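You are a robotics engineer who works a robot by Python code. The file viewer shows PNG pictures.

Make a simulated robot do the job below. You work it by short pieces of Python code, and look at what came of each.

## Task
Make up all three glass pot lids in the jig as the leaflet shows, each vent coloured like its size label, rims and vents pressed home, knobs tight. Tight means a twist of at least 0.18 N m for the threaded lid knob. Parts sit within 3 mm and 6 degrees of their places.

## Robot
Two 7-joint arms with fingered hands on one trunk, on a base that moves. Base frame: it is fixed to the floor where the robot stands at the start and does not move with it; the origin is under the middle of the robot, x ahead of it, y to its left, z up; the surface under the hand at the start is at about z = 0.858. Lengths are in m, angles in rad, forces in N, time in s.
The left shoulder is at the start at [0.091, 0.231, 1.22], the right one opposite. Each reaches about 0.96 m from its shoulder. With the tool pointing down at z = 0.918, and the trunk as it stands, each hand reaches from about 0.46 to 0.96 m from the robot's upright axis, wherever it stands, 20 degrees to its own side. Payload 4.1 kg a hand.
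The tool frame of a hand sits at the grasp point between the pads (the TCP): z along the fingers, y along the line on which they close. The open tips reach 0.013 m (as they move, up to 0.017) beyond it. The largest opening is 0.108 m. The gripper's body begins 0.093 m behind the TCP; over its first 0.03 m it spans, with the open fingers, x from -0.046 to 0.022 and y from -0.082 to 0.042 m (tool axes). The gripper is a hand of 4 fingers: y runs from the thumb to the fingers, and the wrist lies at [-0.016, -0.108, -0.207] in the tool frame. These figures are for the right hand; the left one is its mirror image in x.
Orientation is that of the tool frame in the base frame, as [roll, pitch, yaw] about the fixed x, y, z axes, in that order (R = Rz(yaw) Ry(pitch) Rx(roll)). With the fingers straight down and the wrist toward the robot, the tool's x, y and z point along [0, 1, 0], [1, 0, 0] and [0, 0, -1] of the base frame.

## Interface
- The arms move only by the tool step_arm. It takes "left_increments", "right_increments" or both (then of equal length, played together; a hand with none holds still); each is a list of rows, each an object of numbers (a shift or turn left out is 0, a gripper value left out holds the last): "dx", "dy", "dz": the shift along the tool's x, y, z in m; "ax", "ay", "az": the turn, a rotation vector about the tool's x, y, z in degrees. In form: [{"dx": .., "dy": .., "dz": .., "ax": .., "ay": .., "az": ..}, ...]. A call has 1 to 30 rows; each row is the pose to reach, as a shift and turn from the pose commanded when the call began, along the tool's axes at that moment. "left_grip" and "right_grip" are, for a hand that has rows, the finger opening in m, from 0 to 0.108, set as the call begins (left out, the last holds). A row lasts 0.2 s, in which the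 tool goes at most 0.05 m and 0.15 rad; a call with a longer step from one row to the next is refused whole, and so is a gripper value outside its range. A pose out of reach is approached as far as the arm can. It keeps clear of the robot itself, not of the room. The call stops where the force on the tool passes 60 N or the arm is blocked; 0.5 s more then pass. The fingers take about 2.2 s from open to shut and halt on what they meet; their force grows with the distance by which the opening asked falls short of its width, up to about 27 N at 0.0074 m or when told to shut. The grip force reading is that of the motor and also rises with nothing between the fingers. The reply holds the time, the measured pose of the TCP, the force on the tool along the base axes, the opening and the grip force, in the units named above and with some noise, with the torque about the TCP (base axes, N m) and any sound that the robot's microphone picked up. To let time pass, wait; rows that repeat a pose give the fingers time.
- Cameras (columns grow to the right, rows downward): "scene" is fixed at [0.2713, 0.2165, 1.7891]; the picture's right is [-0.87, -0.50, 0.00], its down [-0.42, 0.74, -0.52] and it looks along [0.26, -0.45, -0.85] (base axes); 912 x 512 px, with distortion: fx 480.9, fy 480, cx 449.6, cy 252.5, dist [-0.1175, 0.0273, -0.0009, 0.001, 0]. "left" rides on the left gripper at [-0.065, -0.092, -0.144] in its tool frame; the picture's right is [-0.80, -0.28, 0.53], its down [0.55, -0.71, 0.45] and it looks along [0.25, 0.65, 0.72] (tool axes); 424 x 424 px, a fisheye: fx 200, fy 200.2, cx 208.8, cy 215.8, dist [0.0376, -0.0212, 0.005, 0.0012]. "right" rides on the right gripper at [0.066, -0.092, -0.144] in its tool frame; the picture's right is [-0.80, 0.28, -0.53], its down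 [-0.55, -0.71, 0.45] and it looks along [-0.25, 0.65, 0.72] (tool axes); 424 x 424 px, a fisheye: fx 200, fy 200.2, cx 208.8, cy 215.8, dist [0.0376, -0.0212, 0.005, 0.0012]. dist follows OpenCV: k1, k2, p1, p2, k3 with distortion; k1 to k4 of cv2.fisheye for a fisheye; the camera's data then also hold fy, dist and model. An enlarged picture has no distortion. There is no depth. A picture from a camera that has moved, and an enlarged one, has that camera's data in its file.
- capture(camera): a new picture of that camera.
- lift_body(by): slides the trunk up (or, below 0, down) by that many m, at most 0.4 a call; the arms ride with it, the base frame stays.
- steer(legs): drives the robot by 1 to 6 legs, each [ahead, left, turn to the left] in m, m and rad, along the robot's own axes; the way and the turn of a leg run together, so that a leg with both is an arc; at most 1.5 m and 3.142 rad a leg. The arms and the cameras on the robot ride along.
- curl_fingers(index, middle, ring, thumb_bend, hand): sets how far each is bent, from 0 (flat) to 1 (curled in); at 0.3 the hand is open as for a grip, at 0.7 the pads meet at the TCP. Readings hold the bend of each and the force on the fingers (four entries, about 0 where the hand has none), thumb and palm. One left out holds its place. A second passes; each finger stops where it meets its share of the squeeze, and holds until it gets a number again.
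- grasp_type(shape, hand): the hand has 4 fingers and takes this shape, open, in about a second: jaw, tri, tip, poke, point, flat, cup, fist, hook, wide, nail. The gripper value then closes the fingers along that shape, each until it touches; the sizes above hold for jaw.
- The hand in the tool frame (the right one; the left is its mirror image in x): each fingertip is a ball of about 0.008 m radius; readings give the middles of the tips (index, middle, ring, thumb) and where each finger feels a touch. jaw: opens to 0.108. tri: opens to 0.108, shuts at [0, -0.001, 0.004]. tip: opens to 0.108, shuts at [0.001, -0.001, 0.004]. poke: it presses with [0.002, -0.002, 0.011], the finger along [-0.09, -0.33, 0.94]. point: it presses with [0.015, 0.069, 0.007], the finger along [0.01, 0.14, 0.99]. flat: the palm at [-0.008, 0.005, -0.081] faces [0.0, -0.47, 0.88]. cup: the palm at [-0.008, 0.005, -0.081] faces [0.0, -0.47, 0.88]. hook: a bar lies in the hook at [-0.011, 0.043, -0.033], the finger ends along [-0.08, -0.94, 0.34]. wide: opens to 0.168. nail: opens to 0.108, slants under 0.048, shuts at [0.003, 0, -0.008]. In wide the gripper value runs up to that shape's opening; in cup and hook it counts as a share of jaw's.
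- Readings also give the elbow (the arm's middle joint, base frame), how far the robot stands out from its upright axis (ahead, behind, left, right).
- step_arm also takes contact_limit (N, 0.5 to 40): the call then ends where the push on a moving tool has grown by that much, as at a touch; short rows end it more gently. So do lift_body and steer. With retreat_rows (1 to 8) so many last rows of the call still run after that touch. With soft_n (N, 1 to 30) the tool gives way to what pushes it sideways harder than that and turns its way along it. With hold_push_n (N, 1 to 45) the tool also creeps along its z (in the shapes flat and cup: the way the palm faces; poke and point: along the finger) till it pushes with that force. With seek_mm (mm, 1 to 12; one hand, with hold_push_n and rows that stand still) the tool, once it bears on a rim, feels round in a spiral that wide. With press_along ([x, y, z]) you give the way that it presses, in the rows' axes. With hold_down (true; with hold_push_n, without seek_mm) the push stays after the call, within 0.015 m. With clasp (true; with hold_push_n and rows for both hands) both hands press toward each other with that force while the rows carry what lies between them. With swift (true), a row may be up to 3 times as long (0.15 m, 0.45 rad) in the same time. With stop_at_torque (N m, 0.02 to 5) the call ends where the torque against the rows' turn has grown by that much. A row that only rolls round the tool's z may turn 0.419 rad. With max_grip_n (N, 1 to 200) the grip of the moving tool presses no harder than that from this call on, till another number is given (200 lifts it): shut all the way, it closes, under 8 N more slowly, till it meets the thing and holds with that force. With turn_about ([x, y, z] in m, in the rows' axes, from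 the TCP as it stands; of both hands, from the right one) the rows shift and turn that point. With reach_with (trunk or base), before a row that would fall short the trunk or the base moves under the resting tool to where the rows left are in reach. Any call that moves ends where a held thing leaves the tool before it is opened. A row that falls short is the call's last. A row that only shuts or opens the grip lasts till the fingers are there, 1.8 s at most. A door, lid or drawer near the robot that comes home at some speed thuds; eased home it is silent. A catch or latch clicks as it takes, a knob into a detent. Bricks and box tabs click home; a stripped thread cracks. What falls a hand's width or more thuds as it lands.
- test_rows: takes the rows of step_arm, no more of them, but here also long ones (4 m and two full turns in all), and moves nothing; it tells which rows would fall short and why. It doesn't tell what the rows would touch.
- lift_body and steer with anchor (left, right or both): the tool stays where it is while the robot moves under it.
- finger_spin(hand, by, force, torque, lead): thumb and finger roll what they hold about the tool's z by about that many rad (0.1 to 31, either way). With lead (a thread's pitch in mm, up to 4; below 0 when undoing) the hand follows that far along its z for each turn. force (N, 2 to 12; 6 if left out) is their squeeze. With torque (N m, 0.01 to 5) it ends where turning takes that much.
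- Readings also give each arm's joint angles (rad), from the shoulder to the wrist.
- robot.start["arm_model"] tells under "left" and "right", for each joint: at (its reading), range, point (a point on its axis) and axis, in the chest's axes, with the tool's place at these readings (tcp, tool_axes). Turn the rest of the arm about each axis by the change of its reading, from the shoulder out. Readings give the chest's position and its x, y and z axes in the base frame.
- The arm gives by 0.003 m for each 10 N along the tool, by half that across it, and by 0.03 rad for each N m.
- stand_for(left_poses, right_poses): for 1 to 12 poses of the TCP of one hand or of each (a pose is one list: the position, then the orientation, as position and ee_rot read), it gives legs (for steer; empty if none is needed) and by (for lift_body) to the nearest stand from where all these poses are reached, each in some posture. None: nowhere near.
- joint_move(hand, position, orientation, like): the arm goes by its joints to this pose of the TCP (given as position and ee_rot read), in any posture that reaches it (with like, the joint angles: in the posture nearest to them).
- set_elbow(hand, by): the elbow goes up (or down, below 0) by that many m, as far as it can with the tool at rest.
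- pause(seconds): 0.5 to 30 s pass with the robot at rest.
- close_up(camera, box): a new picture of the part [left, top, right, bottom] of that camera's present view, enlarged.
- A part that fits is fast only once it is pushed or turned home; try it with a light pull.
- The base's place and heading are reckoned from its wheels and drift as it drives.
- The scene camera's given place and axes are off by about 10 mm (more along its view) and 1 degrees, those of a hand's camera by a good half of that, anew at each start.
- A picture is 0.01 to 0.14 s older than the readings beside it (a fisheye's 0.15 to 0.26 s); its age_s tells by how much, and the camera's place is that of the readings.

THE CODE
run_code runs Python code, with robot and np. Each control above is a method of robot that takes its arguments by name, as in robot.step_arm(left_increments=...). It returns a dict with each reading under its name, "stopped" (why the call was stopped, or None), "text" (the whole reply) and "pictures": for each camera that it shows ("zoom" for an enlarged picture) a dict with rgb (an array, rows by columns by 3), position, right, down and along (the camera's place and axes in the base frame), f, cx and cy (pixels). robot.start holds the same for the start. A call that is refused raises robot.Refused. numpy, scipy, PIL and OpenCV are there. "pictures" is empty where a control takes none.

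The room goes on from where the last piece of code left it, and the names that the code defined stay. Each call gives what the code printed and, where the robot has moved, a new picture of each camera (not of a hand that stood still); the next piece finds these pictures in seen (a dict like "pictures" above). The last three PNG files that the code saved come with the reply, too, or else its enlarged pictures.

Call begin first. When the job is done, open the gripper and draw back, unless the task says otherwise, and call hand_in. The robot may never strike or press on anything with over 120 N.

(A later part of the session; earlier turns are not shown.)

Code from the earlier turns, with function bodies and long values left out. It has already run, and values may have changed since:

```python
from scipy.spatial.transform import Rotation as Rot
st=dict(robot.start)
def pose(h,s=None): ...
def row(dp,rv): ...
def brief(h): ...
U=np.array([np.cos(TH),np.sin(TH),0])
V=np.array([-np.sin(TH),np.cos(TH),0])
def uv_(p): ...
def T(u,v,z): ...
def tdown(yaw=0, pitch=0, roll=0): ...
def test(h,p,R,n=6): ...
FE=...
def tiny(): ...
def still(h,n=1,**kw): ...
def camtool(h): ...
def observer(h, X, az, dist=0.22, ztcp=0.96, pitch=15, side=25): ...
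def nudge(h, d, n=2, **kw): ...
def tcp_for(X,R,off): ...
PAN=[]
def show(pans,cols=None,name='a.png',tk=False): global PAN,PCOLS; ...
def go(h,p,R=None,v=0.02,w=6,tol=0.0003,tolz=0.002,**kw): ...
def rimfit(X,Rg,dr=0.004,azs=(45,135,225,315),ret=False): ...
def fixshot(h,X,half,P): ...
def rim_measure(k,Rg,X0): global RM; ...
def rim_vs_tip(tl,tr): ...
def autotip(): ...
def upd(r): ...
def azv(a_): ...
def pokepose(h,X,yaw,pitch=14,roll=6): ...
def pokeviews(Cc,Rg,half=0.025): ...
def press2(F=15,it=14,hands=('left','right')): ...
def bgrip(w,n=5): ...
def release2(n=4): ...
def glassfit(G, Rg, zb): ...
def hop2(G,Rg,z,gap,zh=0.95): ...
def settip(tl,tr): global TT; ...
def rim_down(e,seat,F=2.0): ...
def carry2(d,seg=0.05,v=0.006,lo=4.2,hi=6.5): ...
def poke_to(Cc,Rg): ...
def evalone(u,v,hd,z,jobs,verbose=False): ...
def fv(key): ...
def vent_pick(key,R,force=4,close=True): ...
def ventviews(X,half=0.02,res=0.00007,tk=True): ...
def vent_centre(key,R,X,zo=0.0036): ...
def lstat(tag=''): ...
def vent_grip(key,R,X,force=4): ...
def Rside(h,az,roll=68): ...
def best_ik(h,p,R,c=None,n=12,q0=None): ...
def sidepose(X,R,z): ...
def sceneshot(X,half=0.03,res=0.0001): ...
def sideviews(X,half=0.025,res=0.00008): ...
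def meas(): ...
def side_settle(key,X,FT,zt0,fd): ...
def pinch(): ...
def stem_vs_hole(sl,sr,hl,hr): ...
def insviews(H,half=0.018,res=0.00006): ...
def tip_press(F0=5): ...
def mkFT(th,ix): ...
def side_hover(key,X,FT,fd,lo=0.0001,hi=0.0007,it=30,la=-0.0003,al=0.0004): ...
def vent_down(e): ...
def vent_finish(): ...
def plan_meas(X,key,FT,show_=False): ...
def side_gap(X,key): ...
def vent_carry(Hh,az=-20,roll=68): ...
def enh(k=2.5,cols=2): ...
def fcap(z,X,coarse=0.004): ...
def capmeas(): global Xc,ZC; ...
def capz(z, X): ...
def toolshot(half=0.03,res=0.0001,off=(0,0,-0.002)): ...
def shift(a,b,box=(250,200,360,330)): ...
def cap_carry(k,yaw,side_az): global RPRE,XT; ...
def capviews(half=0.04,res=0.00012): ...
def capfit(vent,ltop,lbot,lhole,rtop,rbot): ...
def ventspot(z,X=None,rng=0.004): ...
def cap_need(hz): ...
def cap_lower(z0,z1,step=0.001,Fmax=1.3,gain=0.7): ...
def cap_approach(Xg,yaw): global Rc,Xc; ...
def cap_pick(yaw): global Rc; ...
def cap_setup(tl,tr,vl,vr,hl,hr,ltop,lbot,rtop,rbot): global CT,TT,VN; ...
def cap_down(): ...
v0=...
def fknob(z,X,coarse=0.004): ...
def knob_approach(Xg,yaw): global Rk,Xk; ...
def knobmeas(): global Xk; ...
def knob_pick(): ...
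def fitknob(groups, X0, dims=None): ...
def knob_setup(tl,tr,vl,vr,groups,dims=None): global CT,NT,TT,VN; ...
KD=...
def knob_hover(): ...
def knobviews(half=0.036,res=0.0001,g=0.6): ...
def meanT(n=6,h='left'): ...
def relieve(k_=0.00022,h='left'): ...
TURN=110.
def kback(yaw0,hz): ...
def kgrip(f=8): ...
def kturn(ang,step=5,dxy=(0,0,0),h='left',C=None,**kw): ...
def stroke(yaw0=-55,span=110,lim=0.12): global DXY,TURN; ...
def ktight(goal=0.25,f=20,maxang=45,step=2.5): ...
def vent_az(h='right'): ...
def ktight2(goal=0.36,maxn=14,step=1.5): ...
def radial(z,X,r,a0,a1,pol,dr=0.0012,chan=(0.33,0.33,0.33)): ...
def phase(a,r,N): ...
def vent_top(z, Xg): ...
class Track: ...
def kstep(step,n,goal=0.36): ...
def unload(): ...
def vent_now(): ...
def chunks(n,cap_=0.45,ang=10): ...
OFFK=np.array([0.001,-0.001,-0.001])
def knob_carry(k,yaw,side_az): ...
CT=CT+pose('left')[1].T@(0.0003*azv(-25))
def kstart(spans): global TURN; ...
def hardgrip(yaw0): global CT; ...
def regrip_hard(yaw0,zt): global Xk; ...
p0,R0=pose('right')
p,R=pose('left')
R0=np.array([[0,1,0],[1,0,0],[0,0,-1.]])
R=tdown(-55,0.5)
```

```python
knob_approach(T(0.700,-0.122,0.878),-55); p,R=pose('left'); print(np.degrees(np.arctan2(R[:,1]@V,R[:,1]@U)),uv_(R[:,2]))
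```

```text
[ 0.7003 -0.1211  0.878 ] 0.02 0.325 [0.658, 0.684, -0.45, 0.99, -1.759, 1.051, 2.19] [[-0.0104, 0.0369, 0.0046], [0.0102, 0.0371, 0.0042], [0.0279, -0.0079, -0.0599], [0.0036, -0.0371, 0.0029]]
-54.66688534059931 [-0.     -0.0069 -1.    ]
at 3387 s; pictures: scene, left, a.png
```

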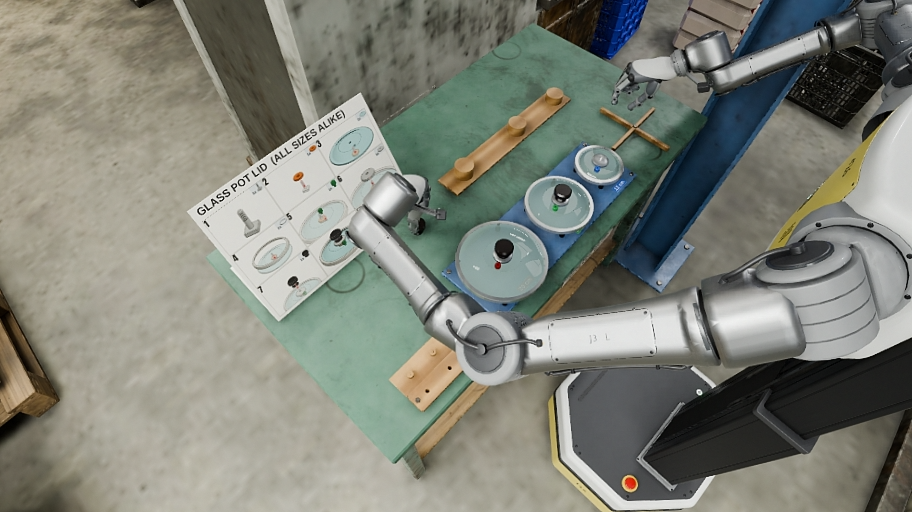

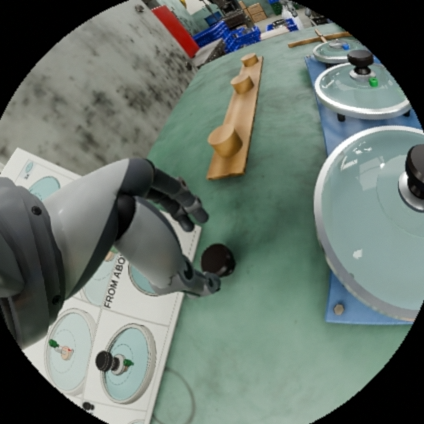

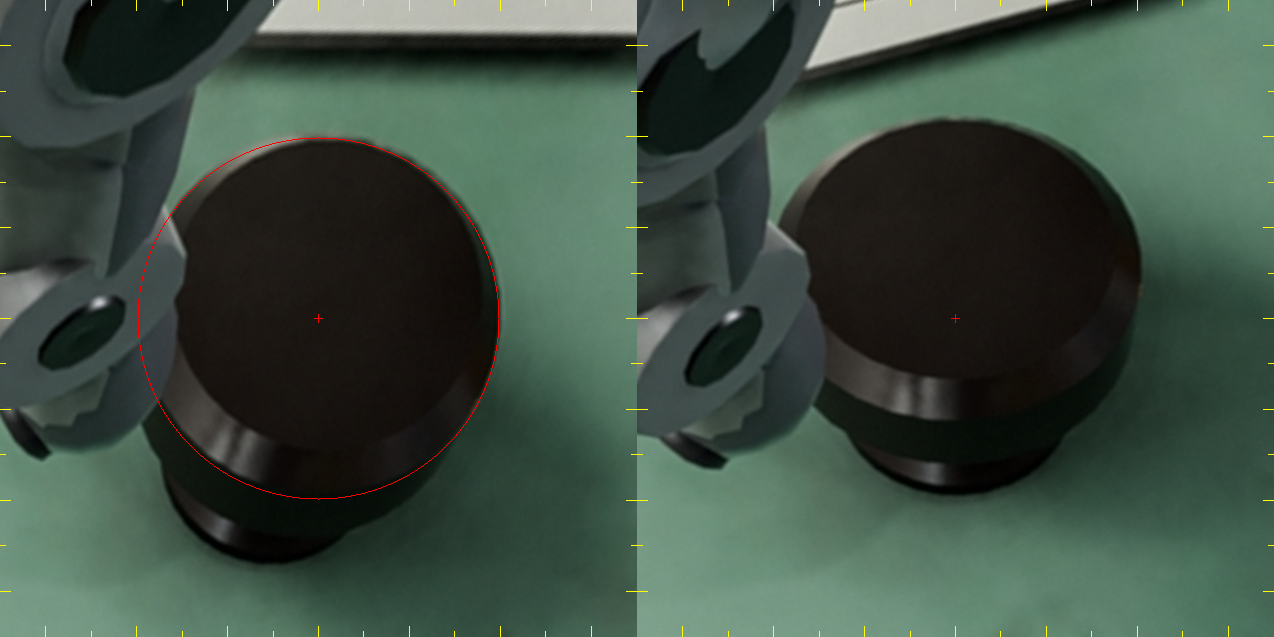

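```python
knob_pick()
assert st['left_finger forces'][4]>3
k='P12'; KEY='vb'; knob_carry(k,-80,45); print(uv_(np.array(st['left_elbow'])))
```

```text
servo 5 [[-2.9, -0.3, 0.2], [0.9, -0.4, -0.3]] ... [[0.5, -0.0, -1.2], [-0.4, 0.4, 0.6]]
left p [ 0.6557 -0.2731  0.8767] rot [179.3  -0.3  22.2] F [0.0, 0.9, -0.8] T [0.01, 0.0, 0.02] w 0.0362 gf 5.9 ff [1.8, 2.0, 0.1, 0.0, 4.1, 0.1] | stop: None
left p [ 0.6556 -0.2731  0.8769] rot [179.3  -0.3  22.2] F [-0.9, 0.0, -0.1] T [-0.02, 0.06, -0.01] w 0.0339 gf 7.0 ff [3.2, 2.6, 0.0, 0.1, 5.7, 0.1] | stop: None
[[-0.0085, 0.0217, 0.0036], [0.0082, 0.0255, 0.0048], [0.0273, -0.006, -0.0697], [0.0024, -0.0253, 0.0034]] [[-0.0066, 0.0171, 0.0033], [0.0075, 0.0187, 0.0038], None, [0.0017, -0.0194, 0.0026]]
 F [ 0.3 -0.1  0.3] ff [3.2, 6.4] z 0.8834 w 0.034 touch [-0.0068, 0.0171, 0.0044] [0.0022, -0.0194, 0.0034]
[[-0.0085, 0.0217, 0.0036], [0.0082, 0.0255, 0.0048], [0.0269, -0.0051, -0.0707], [0.0024, -0.0253, 0.0034]] [[-0.0068, 0.0171, 0.0044], [0.0067, 0.0188, 0.0036], None, [0.0022, -0.0194, 0.0034]]
[0.887, 0.253, -0.801, 1.447, -2.107, 1.189, 2.808]
 F [-0.1  0.1  0.5] ff [2.7, 6.2] z 0.9424 w 0.0338 touch [-0.0074, 0.0172, 0.0044] [0.0014, -0.0193, 0.0034]
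[ 0.363  -0.1242  1.1148]
at 3412 s; pictures: scene, left, a.png
```

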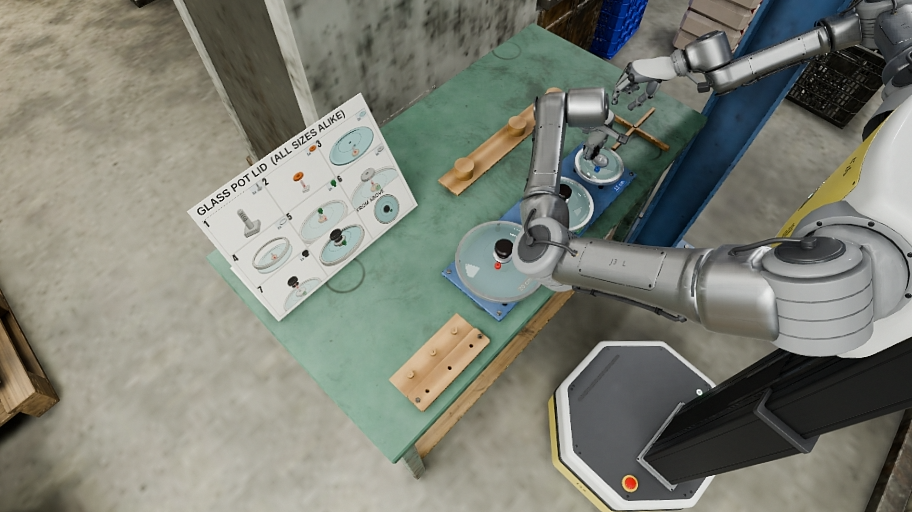

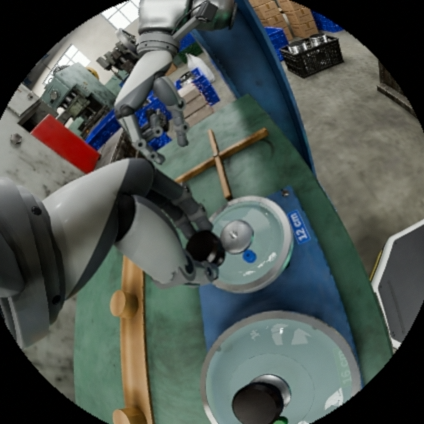

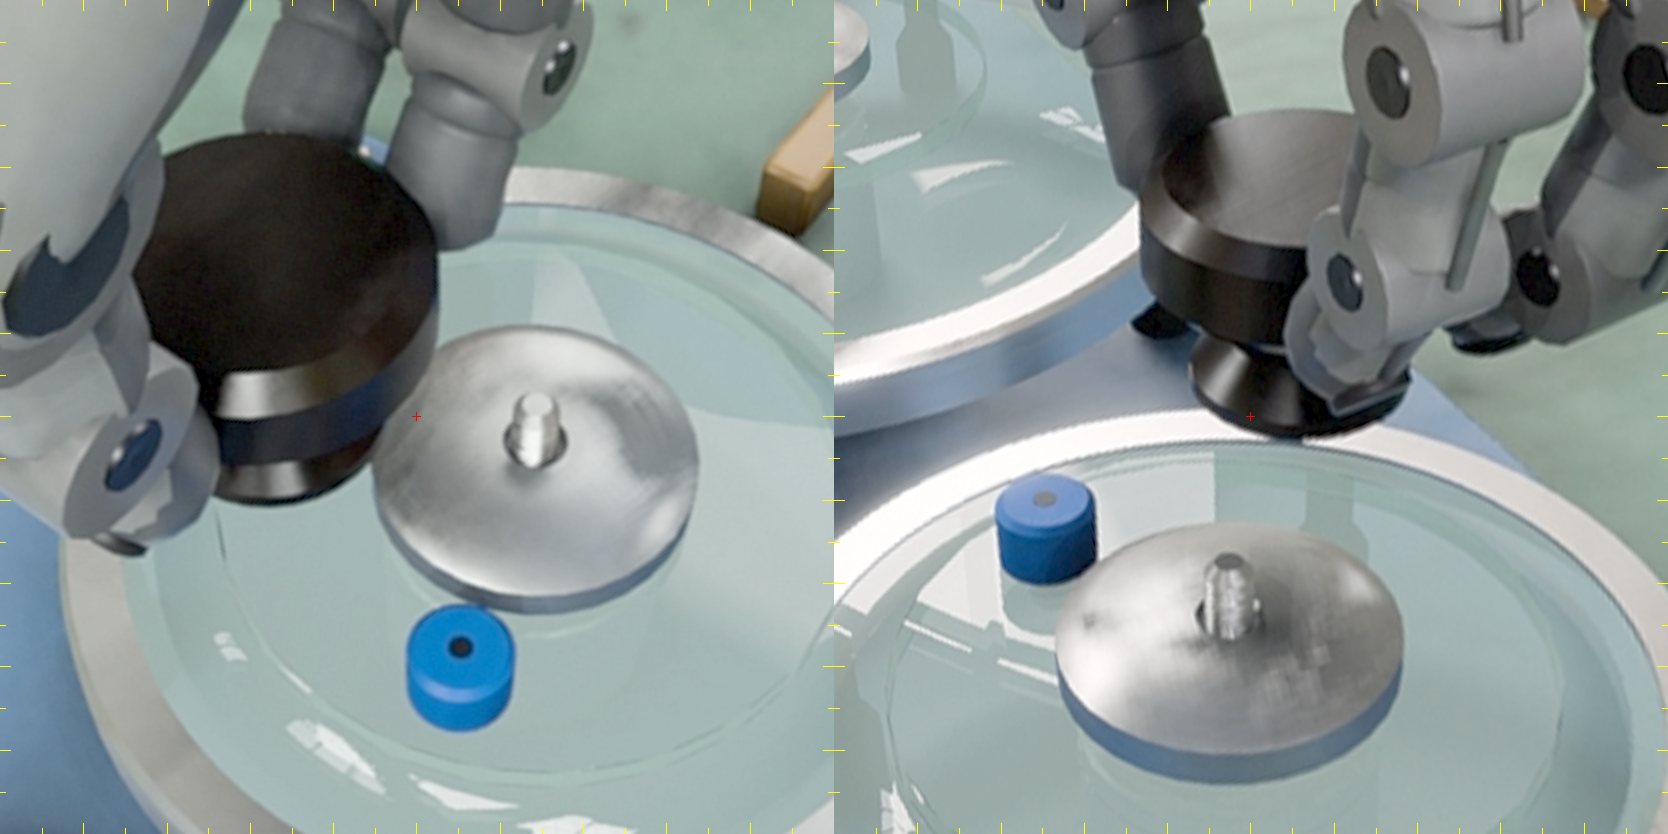

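```python
_=knob_setup((538,403),(1229,561),(461,647),(1044,498),
 [[(270,133),(409,245),(270,370),(345,350),(392,305),(200,366),(200,142),(1161,178),(1300,108),(1230,117),(1290,247),(1230,236),(1185,211)],
  [(265,418),(335,401),(402,349),(438,262),(1139,205),(1180,256),(1240,278),(1290,281)],
  [(265,464),(335,449),(395,408),(1180,315),(1240,340),(1280,346)],
  [(270,506),(320,496),(358,470),(225,499),(1230,420),(1300,437),(1360,425),(1200,397)]],KD)
NT=0.5*(NT+np.array([0,0.009,-1])); NT/=np.linalg.norm(NT)
vs=knob_hover()
```

```text
tri [ 0.4925 -0.5586  0.911 ] miss mm [0.08, 0.08]
tri [ 0.4826 -0.5287  0.9041] miss mm [0.03, 0.03]
foot [ 0.5157 -0.5357  0.9161] n [0.0118 0.0027 0.9999] tilt 0.7 dims [] rms 0.39 max 0.94
vent [0.03 0.04 0.  ] 54.732655
CT [ 0.0017 -0.0017  0.0263] [ 0.0111  0.008  -0.9999]
0.3762307535279355
servo 4 [[-0.1, 0.5, -2.7], [-0.4, 0.6, 0.8]] ... [[-0.6, -0.7, 0.4], [0.0, 0.2, -0.3]]
 F [-0.3 -0.4  0.5] ff [2.8, 5.6] z 0.9394 w 0.0337 touch [-0.0064, 0.0167, 0.005] [0.0018, -0.0194, 0.0028]
at 3421 s; pictures: scene, left, a.png
```

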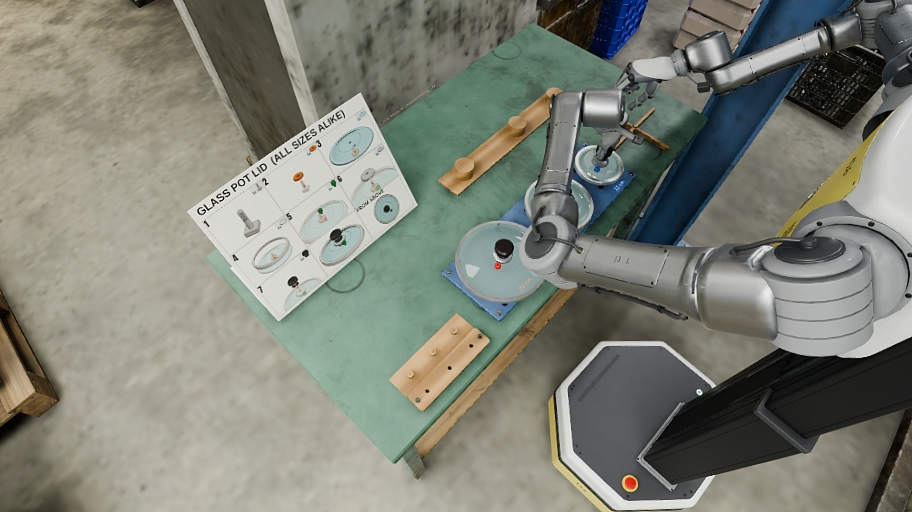

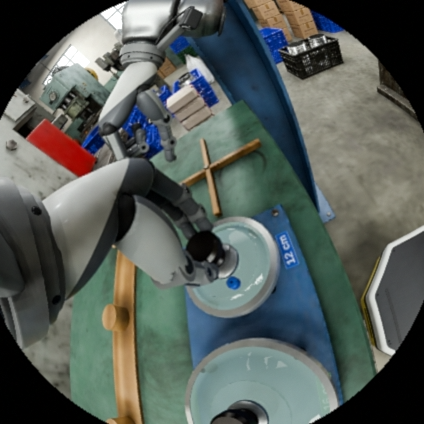

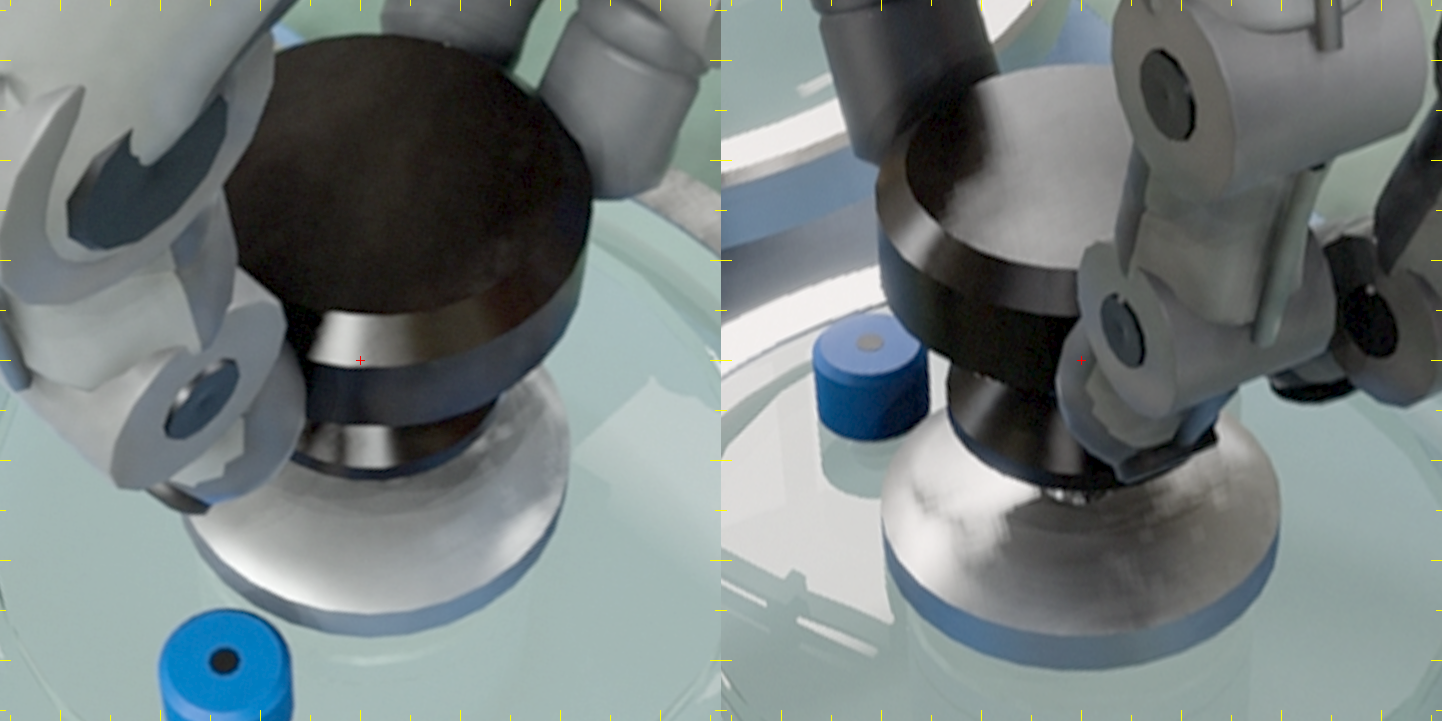

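```python
CT=CT+pose('left')[1].T@(0.0003*azv(-30))
cap_lower(0.002,-0.008,step=0.0008,Fmax=1.2); lstat(); H0K=-cap_need(0)[2]; print(H0K); vs=knobviews(); A=list(PAN)
if H0K<-0.004:
    kstart((36,36)); vs=knobviews(); show(A+list(PAN),2,tk=True)
```

```text
[h2.8 e-0.2 0.3 F0.2 -0.1 -0.5 ff2.7] [h2.8 e-0.2 0.3 F0.2 -0.2 0.2 ff2.7] [h1.8 e0.1 -0.1 F0.2 -0.5 -0.2 ff2.7] [h0.3 e0.2 -0.4 F-0.2 -0.6 -0.6 ff2.8] [h-0.2 e0.4 0.9 F0.2 0.0 -0.3 ff2.8] [h-0.6 e0.2 -0.8 F0.0 -0.2 -0.3 ff2.7] [h-1.1 e0.2 -0.6 F-0.1 0.0 -0.3 ff2.9] [h-2.2 e-0.9 0.3 F-0.1 0.8 -0.4 ff2.8] [h-4.9 e-0.5 0.4 F0.1 -0.1 0.0 ff2.9] [h-4.2 e-0.1 -0.2 F0.8 -0.7 0.2 ff3.0] [h-4.4 e0.1 -0.4 F0.4 -0.7 2.3 ff3.1] force
 F [ 0.4  0.9 -2.1] ff [3.0, 6.0] z 0.9326 w 0.0342 touch [-0.0071, 0.017, 0.0045] [0.0016, -0.0195, 0.0028]
-0.004522999413769213
turned 36.0 F [0.3, -1.0, 0.8] T [0.01, -0.01, -0.01] ff [2.8, 4.0, 0.0, 0.0, 6.8, 0.0] z 0.9325 | None
[ 1.1 -0.4  0.5] [0.923, 0.105, -0.871, 1.031, -1.772, 1.269, 1.957] [ 0.38 -0.18  1.13]
turned 36.3 F [0.5, -0.2, 3.4] T [-0.02, -0.02, 0.07] ff [2.9, 3.9, 0.0, 0.0, 7.0, 0.1] z 0.9316 | None
[ 0.7 -0.8  3.1] [1.11, -0.058, -0.927, 0.595, -1.632, 1.58, 1.251] [ 0.39 -0.26  1.18]
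[ 0.18 -0.46  3.35] 0.0
[ 1.42  0.4  -0.41] 1.8
[ 1.93  0.5  -1.41] 2.1
[ 2.14 -0.41  0.38]
at 3447 s; pictures: scene, left, a.png
```

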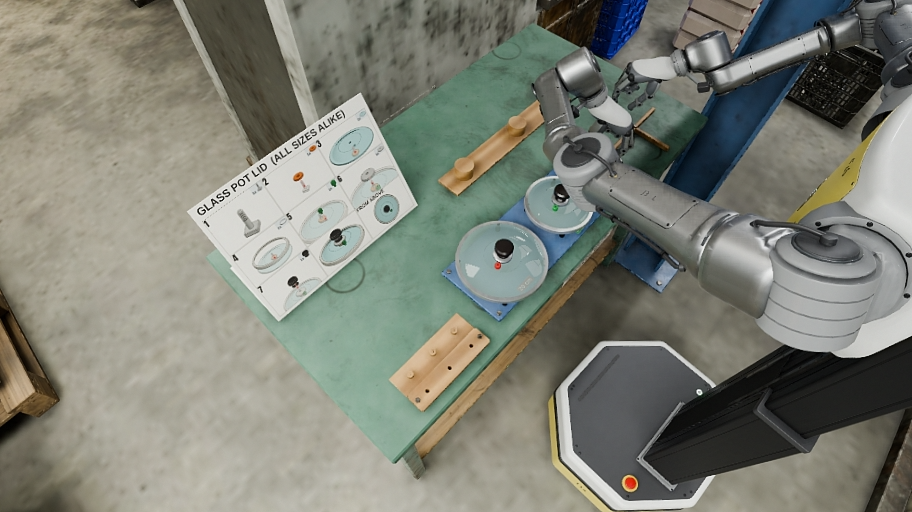

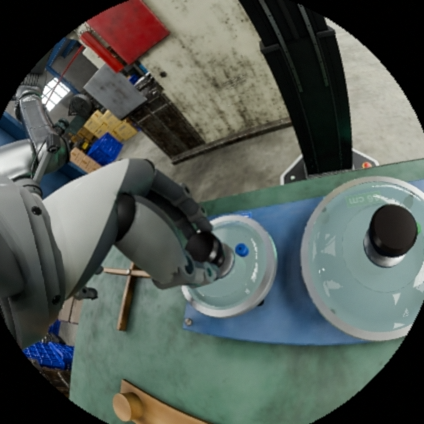

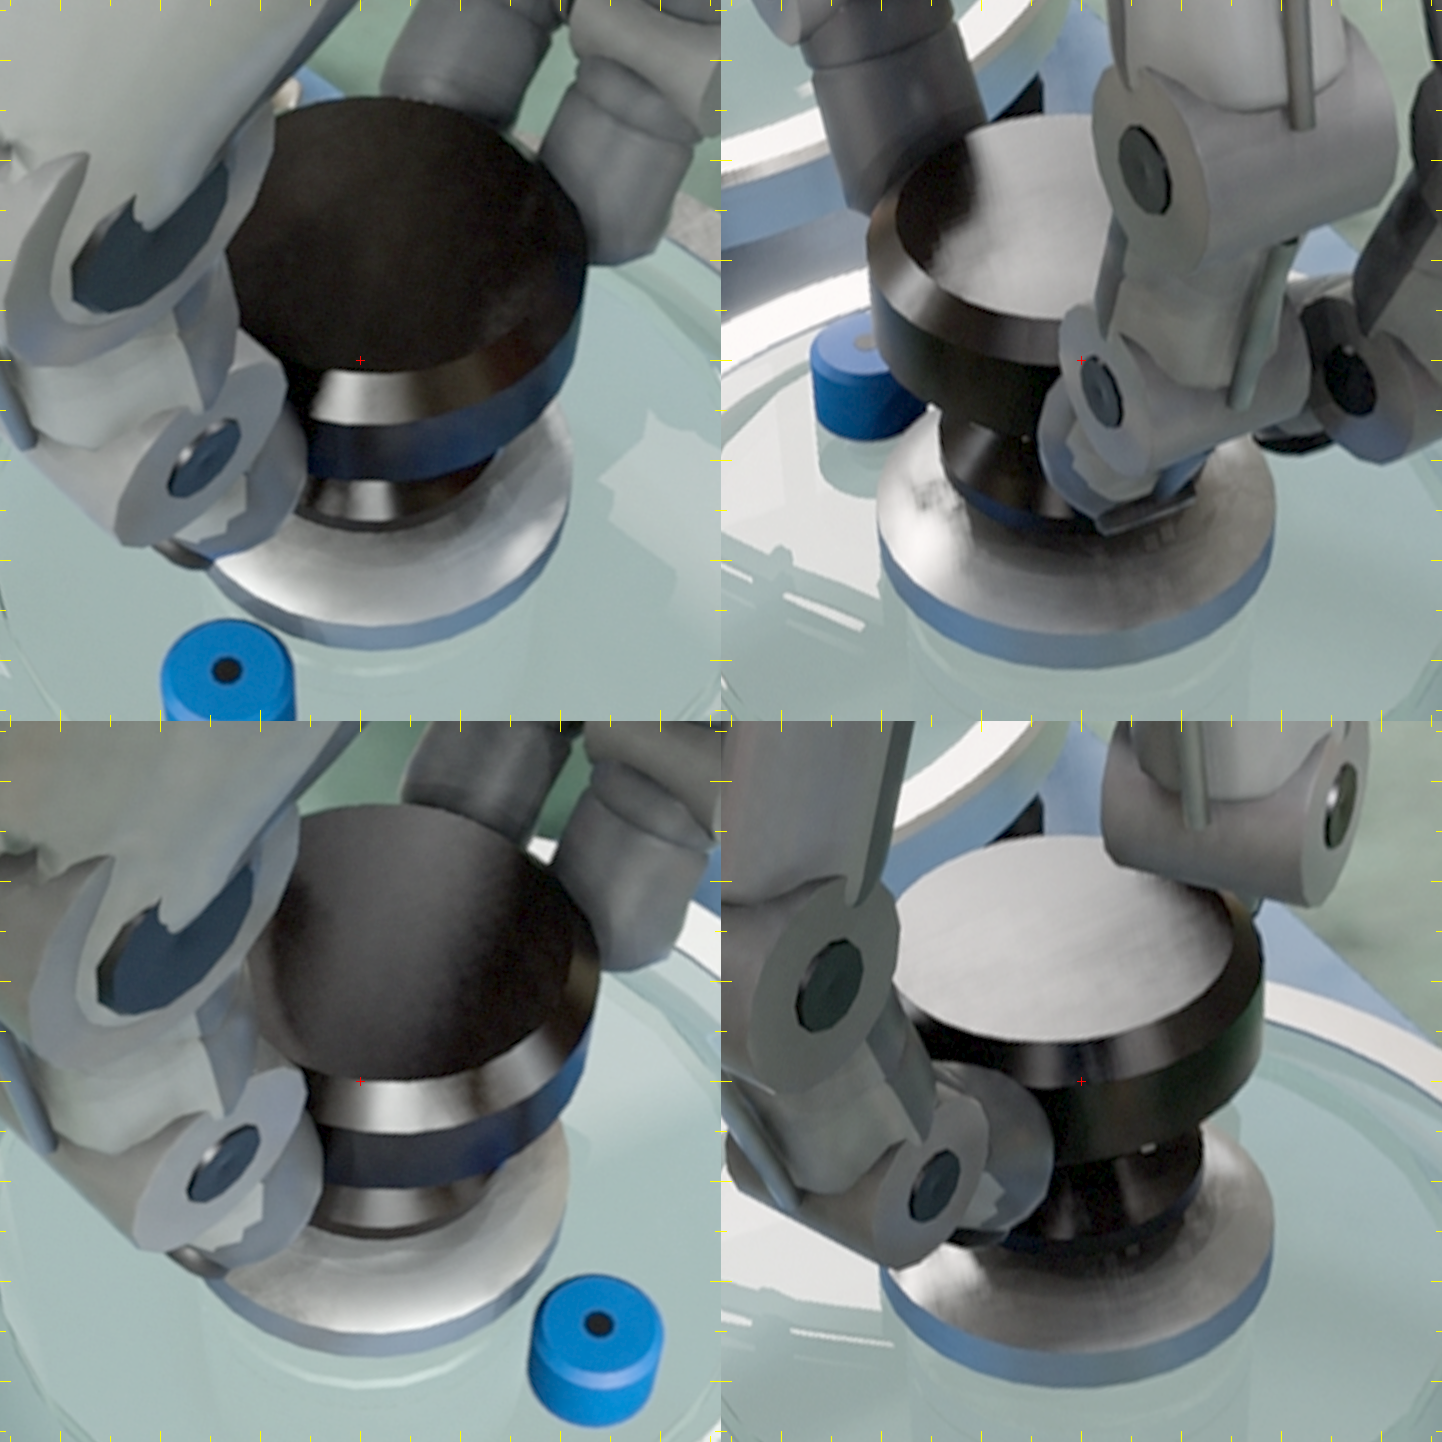

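```python
relieve(0.0004); DXY=np.array([0.0012,0.0,0.]); H0K=-0.0044
for i in range(6):
    r=stroke(-80,72,0.11)
    if r['stopped']: break
print(st['left_joint angles'],uv_(np.array(st['left_elbow'])).round(2),uv_(np.array(st['right_elbow'])).round(2)); vs=knobviews()
```

```text
grip F [-0.2 -0.1  0.4] ff [2.3, 2.9, 0.0, 0.0, 4.9, 0.0] touch z [0.0043, 0.0034, None, 0.003]
turned 72.0 F [1.2, 0.5, 2.8] T [-0.01, -0.05, 0.04] ff [2.6, 4.6, 0.1, 0.1, 7.3, 0.0] z 0.9309 | None
total 144 [ 1.1 -0.1  3.1] [ 1.4 -0.   0. ]
grip F [-0.1  0.2 -0.1] ff [2.0, 2.3, 0.0, 0.0, 4.9, 0.0] touch z [0.0048, 0.0039, None, 0.0032]
turned 72.0 F [0.1, 1.4, 2.5] T [0.02, -0.05, 0.04] ff [3.1, 3.9, 0.0, 0.0, 7.4, 0.0] z 0.9303 | None
total 216 [0.5 1.1 2.6] [1.4 0.1 0. ]
grip F [ 0.  -0.2 -0. ] ff [2.5, 2.0, 0.0, 0.0, 4.6, 0.1] touch z [0.0041, 0.0044, None, 0.0033]
turned 71.9 F [-1.0, 1.6, 1.8] T [0.03, -0.04, 0.02] ff [3.7, 4.2, 0.1, 0.1, 7.2, 0.0] z 0.9309 | None
total 288 [-0.9  1.5  1.7] [1.3 0.4 0. ]
grip F [ 0.4 -0.2 -0.5] ff [2.2, 4.2, 0.0, 0.1, 6.4, 0.0] touch z [0.0043, 0.0041, None, 0.0032]
turned 71.6 F [-0.1, -0.1, 1.5] T [-0.01, 0.0, 0.02] ff [2.8, 5.9, 0.0, 0.0, 7.5, 0.0] z 0.9323 | None
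total 359 [-0.3 -0.7  1. ] [1.3 0.3 0. ]
grip F [-0.1  0.9 -0.2] ff [3.5, 3.5, 0.1, 0.0, 7.6, 0.0] touch z [0.0041, 0.0035, None, 0.0029]
turned 72.2 F [0.6, -0.4, 3.6] T [-0.01, 0.02, 0.07] ff [3.6, 3.3, 0.0, 0.0, 7.8, 0.0] z 0.9310 | None
total 432 [0.3 0.3 3.5] [1.3 0.3 0. ]
grip F [0.5 0.  0.2] ff [3.0, 4.0, 0.0, 0.0, 6.8, 0.0] touch z [0.0042, 0.0055, None, 0.0036]
turned 72.1 F [0.0, 0.0, 1.6] T [-0.01, -0.01, 0.03] ff [3.4, 4.8, 0.1, 0.0, 8.1, 0.1] z 0.9318 | None
total 504 [ 0.  -0.2  1.3] [1.3 0.3 0. ]
[1.194, 0.0, -1.251, 0.618, -1.281, 1.449, 1.248] [ 0.4  -0.25  1.2 ] [ 0.15 -0.97  1.28]
at 3532 s; pictures: scene, a.png
```

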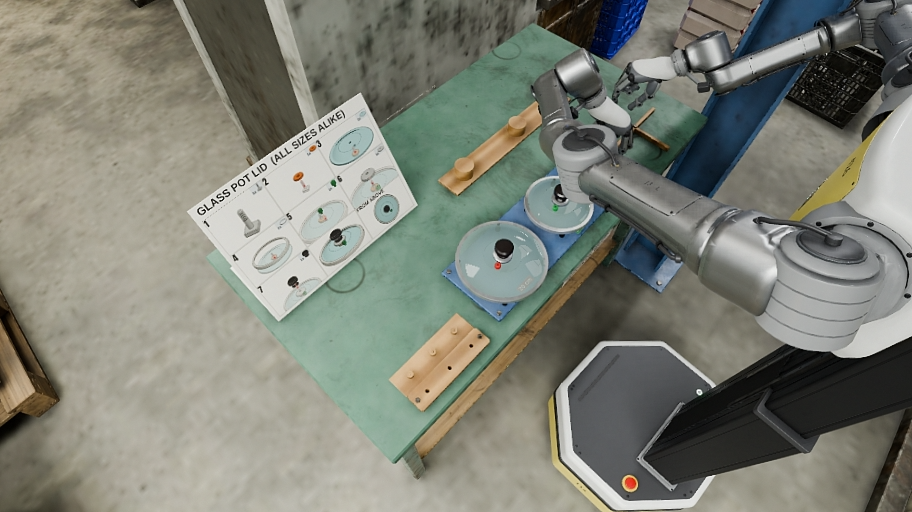

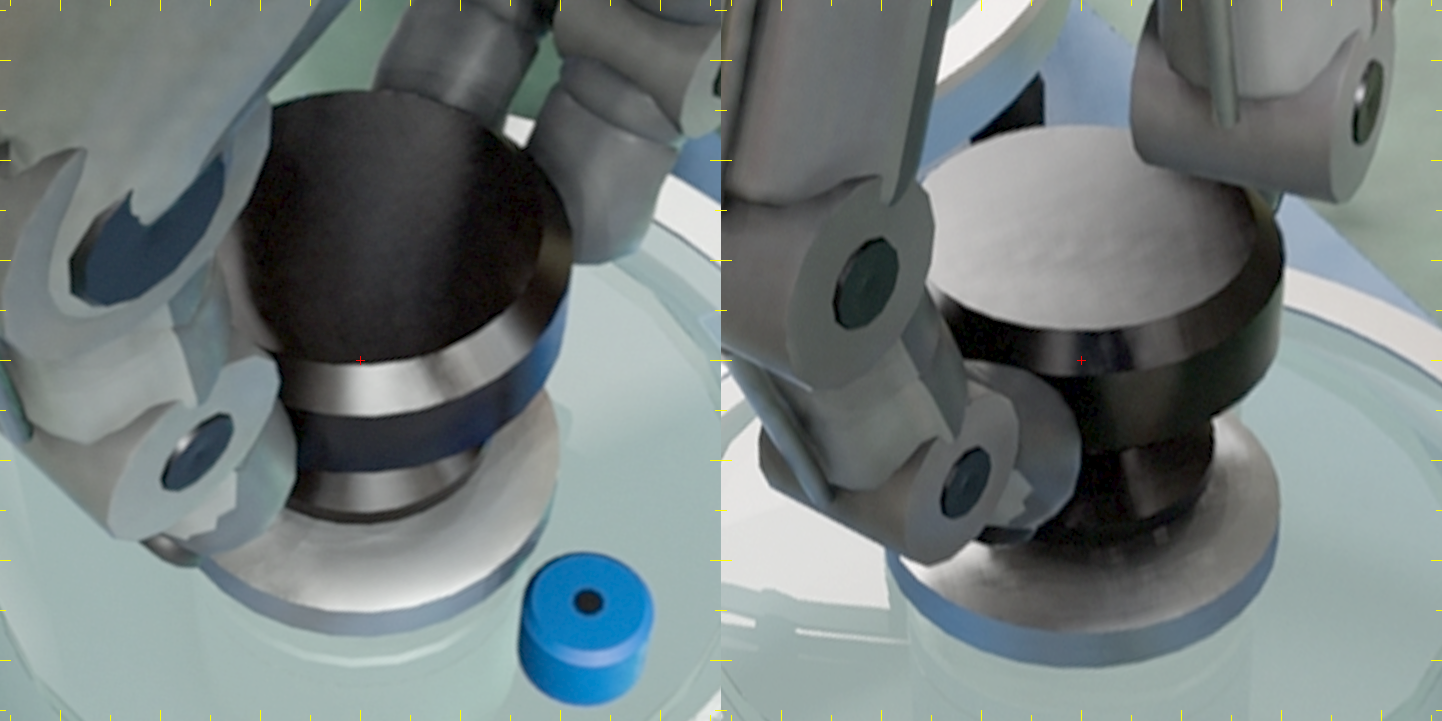

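```python
for i in range(7):
    r=stroke(-80,72,0.11)
    if r['stopped']: break
print(st['left_joint angles'],uv_(np.array(st['left_elbow'])).round(2)); tiny()
```

```text
grip F [-0.  -0.4  0.1] ff [2.4, 3.9, 0.1, 0.1, 5.9, 0.0] touch z [0.0044, 0.0052, None, 0.0025]
turned 72.0 F [0.2, -0.1, 2.8] T [0.04, 0.0, 0.02] ff [3.7, 5.0, 0.1, 0.0, 7.0, 0.1] z 0.9297 | None
total 576 [-0.6 -0.1  2.1] [1.2 0.3 0. ]
grip F [-0.   0.6  0.2] ff [2.2, 2.2, 0.1, 0.0, 4.3, 0.1] touch z [0.004, 0.0042, None, 0.0031]
turned 72.0 F [-0.8, 0.5, 3.9] T [-0.02, -0.02, 0.03] ff [3.7, 3.9, 0.1, 0.1, 7.1, 0.0] z 0.9297 | None
total 648 [-0.4  1.6  3.6] [1.2 0.5 0. ]
grip F [0.3 0.  0.5] ff [2.6, 2.8, 0.0, 0.0, 5.6, 0.0] touch z [0.0041, 0.0042, None, 0.0035]
turned 72.3 F [-0.6, -1.7, 3.0] T [0.05, 0.01, 0.0] ff [3.2, 4.0, 0.1, 0.0, 7.0, 0.0] z 0.9303 | None
total 720 [-0.  -0.8  3. ] [1.2 0.4 0. ]
grip F [-0.2  0.2 -0.3] ff [2.2, 2.4, 0.0, 0.0, 4.8, 0.0] touch z [0.004, 0.0046, None, 0.003]
turned 72.0 F [1.4, 1.9, 3.0] T [-0.02, 0.04, 0.07] ff [3.2, 4.0, 0.0, 0.1, 7.6, 0.0] z 0.9301 | None
total 792 [0.8 0.8 2.8] [1.3 0.5 0. ]
grip F [-0.4  1.  -0. ] ff [2.9, 3.2, 0.1, 0.1, 6.6, 0.0] touch z [0.0038, 0.0043, None, 0.0028]
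turned 71.9 F [0.2, -0.3, 1.9] T [-0.01, 0.02, 0.03] ff [3.3, 4.1, 0.0, 0.0, 6.7, 0.0] z 0.9302 | None
total 864 [-0.2  0.2  1.7] [1.3 0.5 0. ]
grip F [ 0.5 -0.5  0.1] ff [2.4, 3.3, 0.1, 0.0, 5.3, 0.0] touch z [0.0039, 0.0032, None, 0.0031]
turned 71.9 F [0.9, -1.4, 3.9] T [0.0, -0.03, 0.04] ff [3.1, 5.0, 0.0, 0.0, 7.4, 0.1] z 0.9302 | None
total 936 [ 0.7 -0.5  3. ] [1.4 0.4 0. ]
grip F [-0.4  0.2 -0. ] ff [4.2, 3.4, 0.1, 0.0, 7.5, 0.1] touch z [0.0037, 0.0045, None, 0.003]
turned 71.8 F [-0.7, -2.0, 0.9] T [-0.03, 0.03, 0.01] ff [4.7, 4.2, 0.0, 0.0, 7.7, 0.0] z 0.9303 | None
total 1008 [ 0.  -1.1  1.2] [1.4 0.3 0. ]
[1.236, 0.016, -1.388, 0.623, -1.131, 1.396, 1.234] [ 0.41 -0.25  1.22]
at 3634 s; pictures: scene, t.png
```

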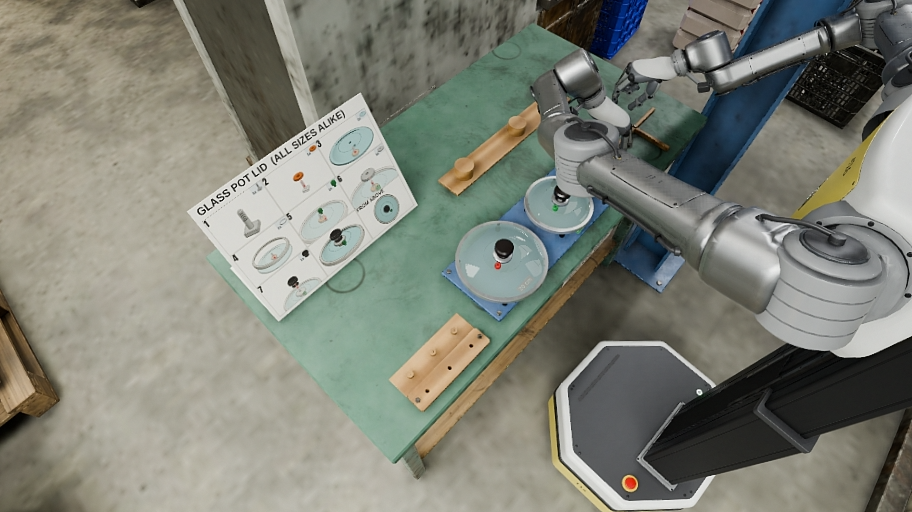

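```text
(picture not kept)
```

```python
for i in range(5):
    r=stroke(-80,72,0.11); v=vent_now(); print('vent',np.round(v[1:],1))
    if i==0: v0=v[1]
    if r['stopped'] or abs(v[1]-v0)>4: break
print(st['left_joint angles']); vs=knobviews()
```

```text
grip F [-0.2  0.5 -0.3] ff [3.1, 4.5, 0.0, 0.0, 8.5, 0.1] touch z [0.0039, 0.004, None, 0.0045]
turned 72.3 F [1.9, 0.6, 3.3] T [0.01, -0.02, 0.05] ff [3.0, 4.6, 0.0, 0.0, 9.1, 0.0] z 0.9301 | None
total 1080 [1.3 0.5 3. ] [1.6 0.4 0. ]
vent [105.1  32.5  59.1]
grip F [-0.4 -0.   0.2] ff [3.3, 3.5, 0.0, 0.1, 6.4, 0.0] touch z [0.004, 0.0052, None, 0.0024]
turned 72.3 F [0.0, -1.0, 3.1] T [-0.02, 0.01, 0.04] ff [3.4, 4.6, 0.0, 0.0, 7.5, 0.0] z 0.9272 | None
total 1152 [ 0.3 -0.9  3.3] [1.6 0.2 0. ]
vent [104.7  32.2  56. ]
grip F [ 0.1 -0.3  0.2] ff [3.8, 4.3, 0.1, 0.1, 7.9, 0.0] touch z [0.0056, 0.0052, None, 0.0031]
turned 72.1 F [-2.4, -3.2, 3.0] T [-0.06, 0.05, 0.03] ff [4.6, 6.2, 0.0, 0.0, 7.6, 0.1] z 0.9286 | None
total 1224 [-2.6 -2.2  2.4] [ 1.2 -0.1  0. ]
vent [105.2  32.2  57.8]
grip F [0.4 0.7 0. ] ff [3.4, 3.6, 0.1, 0.1, 7.5, 0.0] touch z [0.0034, 0.0048, None, 0.003]
turned 71.6 F [-0.3, -0.6, 3.9] T [-0.02, 0.06, 0.02] ff [4.1, 4.6, 0.0, 0.1, 7.2, 0.0] z 0.9288 | None
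total 1296 [-1.1 -1.1  2.6] [ 1.1 -0.3  0. ]
vent [103.1  32.2  55.5]
grip F [0.6 0.1 0.5] ff [3.8, 3.9, 0.1, 0.1, 7.6, 0.1] touch z [0.004, 0.0041, None, 0.0037]
turned 72.0 F [0.2, -5.3, 2.3] T [-0.03, 0.05, 0.08] ff [3.6, 6.4, 0.0, 0.0, 7.7, 0.0] z 0.9287 | None
total 1368 [ 0.5 -4.1  2.7] [ 1.1 -0.9  0. ]
vent [104.1  32.7  55.4]
[1.244, 0.0, -1.421, 0.588, -1.096, 1.403, 1.206]
at 3716 s; pictures: scene, a.png
```

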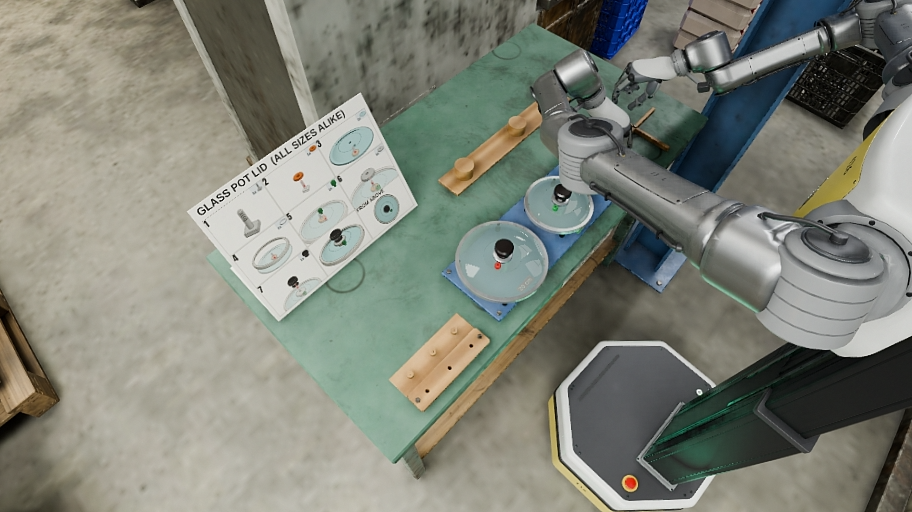

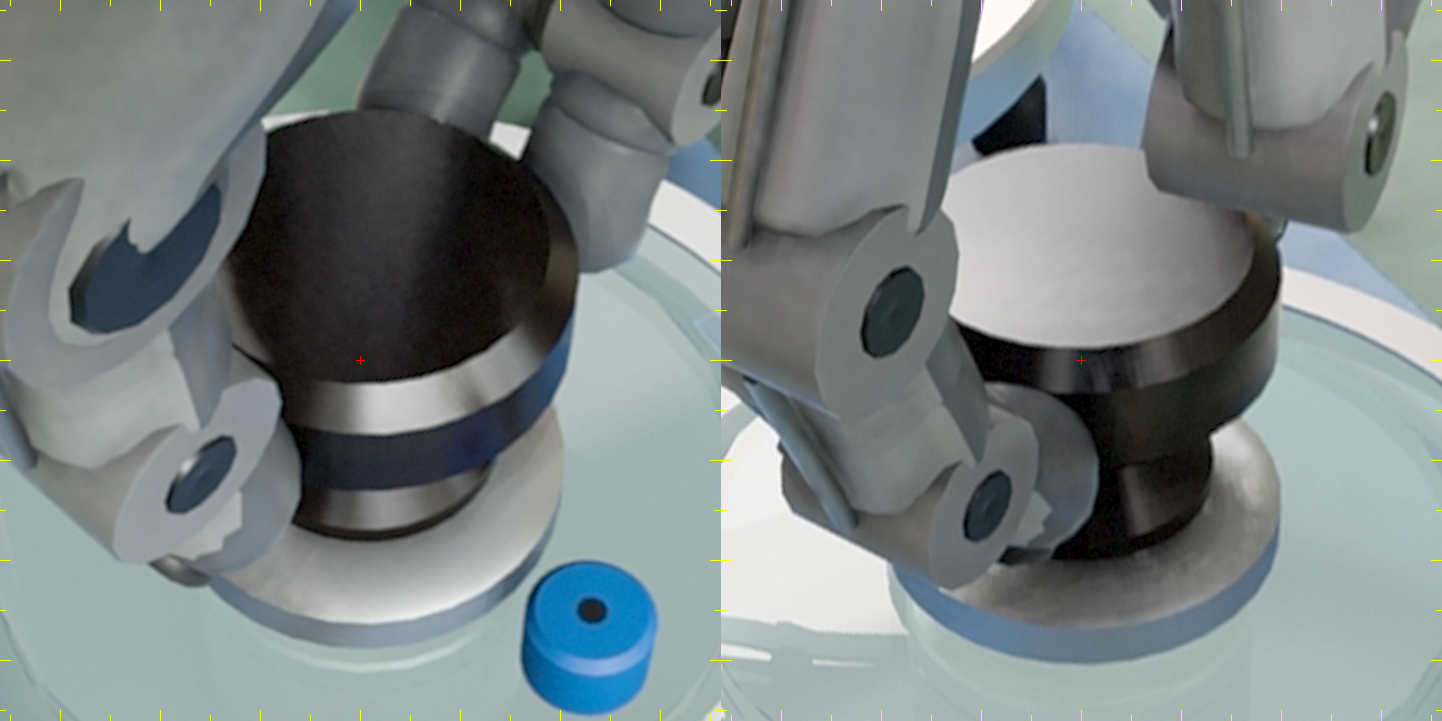

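```python
def chunks(n,cap_=0.45,ang=10):
    global TURN
    for i in range(n):
        t0=meanT(2)[0][2]; R=pose('left')[1]
        p,R=pose('left'); ax=R.T@np.array([0,0,-1.]); c=CT-ax*(CT@ax); d=R.T@(DXY*ang/90)
        r=upd(robot.step_arm(left_increments=[row(d*(j+1)/ang,ax*(j+1)) for j in range(ang)],turn_about=[float(x) for x in c],stop_at_torque=float(max(0.08,cap_-t0))))
        T1=st['left_wrist_torque'][2]; TURN+=-np.degrees(Rot.from_matrix(pose('left')[1]@R.T).as_rotvec()[2]); Tm,Fm=meanT(3)
        try: v=np.round(vent_now()[1:],1)
        except Exception: v=None
        print('%.0f t0 %.2f T1 %.2f held %.3f'%(TURN,t0,T1,Tm[2]),'Txy',Tm[:2].round(2),'F',Fm.round(1),'vent',v,(r['stopped'] or '')[:70])
        if r['stopped'] or st['heard']: return True
        d=np.r_[Fm[:2]*0.00012*(np.linalg.norm(Fm[:2])>2.0),0.0005*np.sign(Fm[2]-2)*(abs(Fm[2]-2)>2.0)]
        if np.linalg.norm(d)>0: nudge('left',d,1)
DXY=np.array([0.0012,-0.0002,0]); regrip_hard(-80,0.9286); chunks(7,0.40); tiny()
```

```text
unloaded [-0.007 -0.01   0.013] [ 0.3 -1.5  3.3]
servo 3 [[-1.1, 0.7, 1.6], [-0.9, -0.7, -1.5]] ... [[-0.9, -0.7, -1.5], [-0.5, 0.0, -0.2]]
vent [106.7  32.3  42.8]
[13.1, 12.5, 0.0, 0.1, 26.6, 0.0] [[-0.0072, 0.0186, 0.0038], [0.0088, 0.0174, 0.0041], None, [0.0, -0.0187, 0.0033]]
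unloaded [-0.017 -0.01   0.033] [2.8 1.9 2.5]
1378 t0 0.06 T1 0.05 held 0.043 Txy [ 0.   -0.01] F [2.6 1.2 1.9] vent [106.   32.7  45.5] 
1388 t0 0.04 T1 0.14 held 0.107 Txy [ 0.02 -0.03] F [2.3 0.8 2.5] vent [105.4  31.8  40.8] 
1398 t0 0.09 T1 0.12 held 0.140 Txy [ 0.   -0.02] F [ 2.9 -3.3  2.3] vent [104.7  32.8  41.6] 
1408 t0 0.05 T1 0.14 held 0.147 Txy [ 0.01 -0.04] F [ 3.3 -2.3  4.9] vent [103.9  32.7  47. ] 
1418 t0 0.13 T1 0.11 held 0.160 Txy [-0.05  0.03] F [ 0.  -3.9  2.3] vent [101.3  33.7  46.4] 
1427 t0 0.13 T1 0.15 held 0.197 Txy [-0.03  0.04] F [-1.7 -2.8  1. ] vent [101.1  32.7  49.6] 
1437 t0 0.15 T1 0.21 held 0.207 Txy [-0.04  0.04] F [-1.3 -3.8  0.9] vent [100.9  32.3  57.2]
at 3779 s; pictures: scene, left, t.png
```

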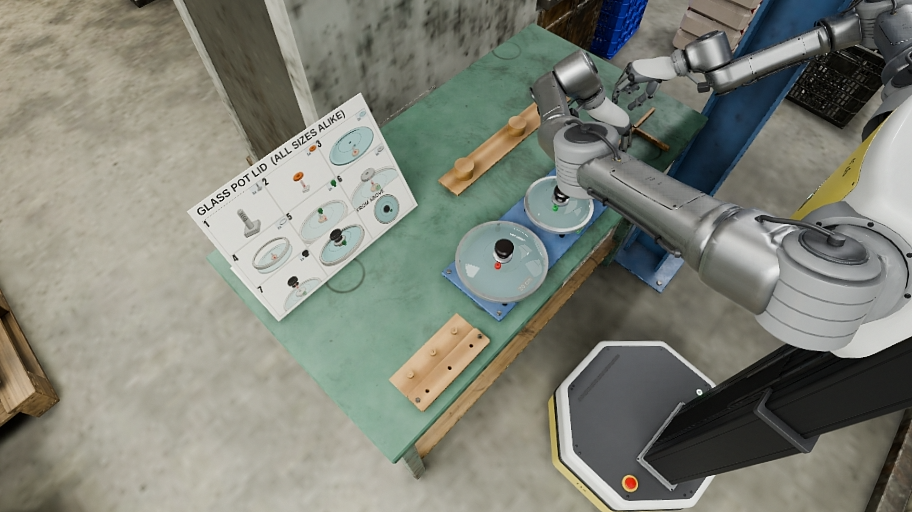

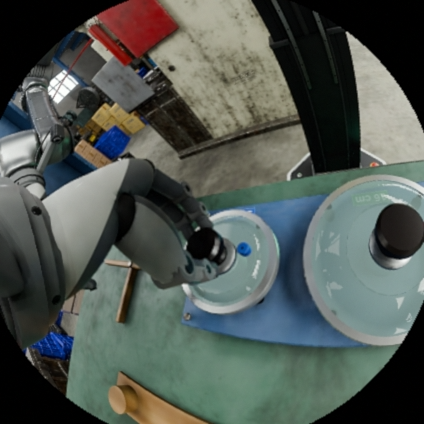

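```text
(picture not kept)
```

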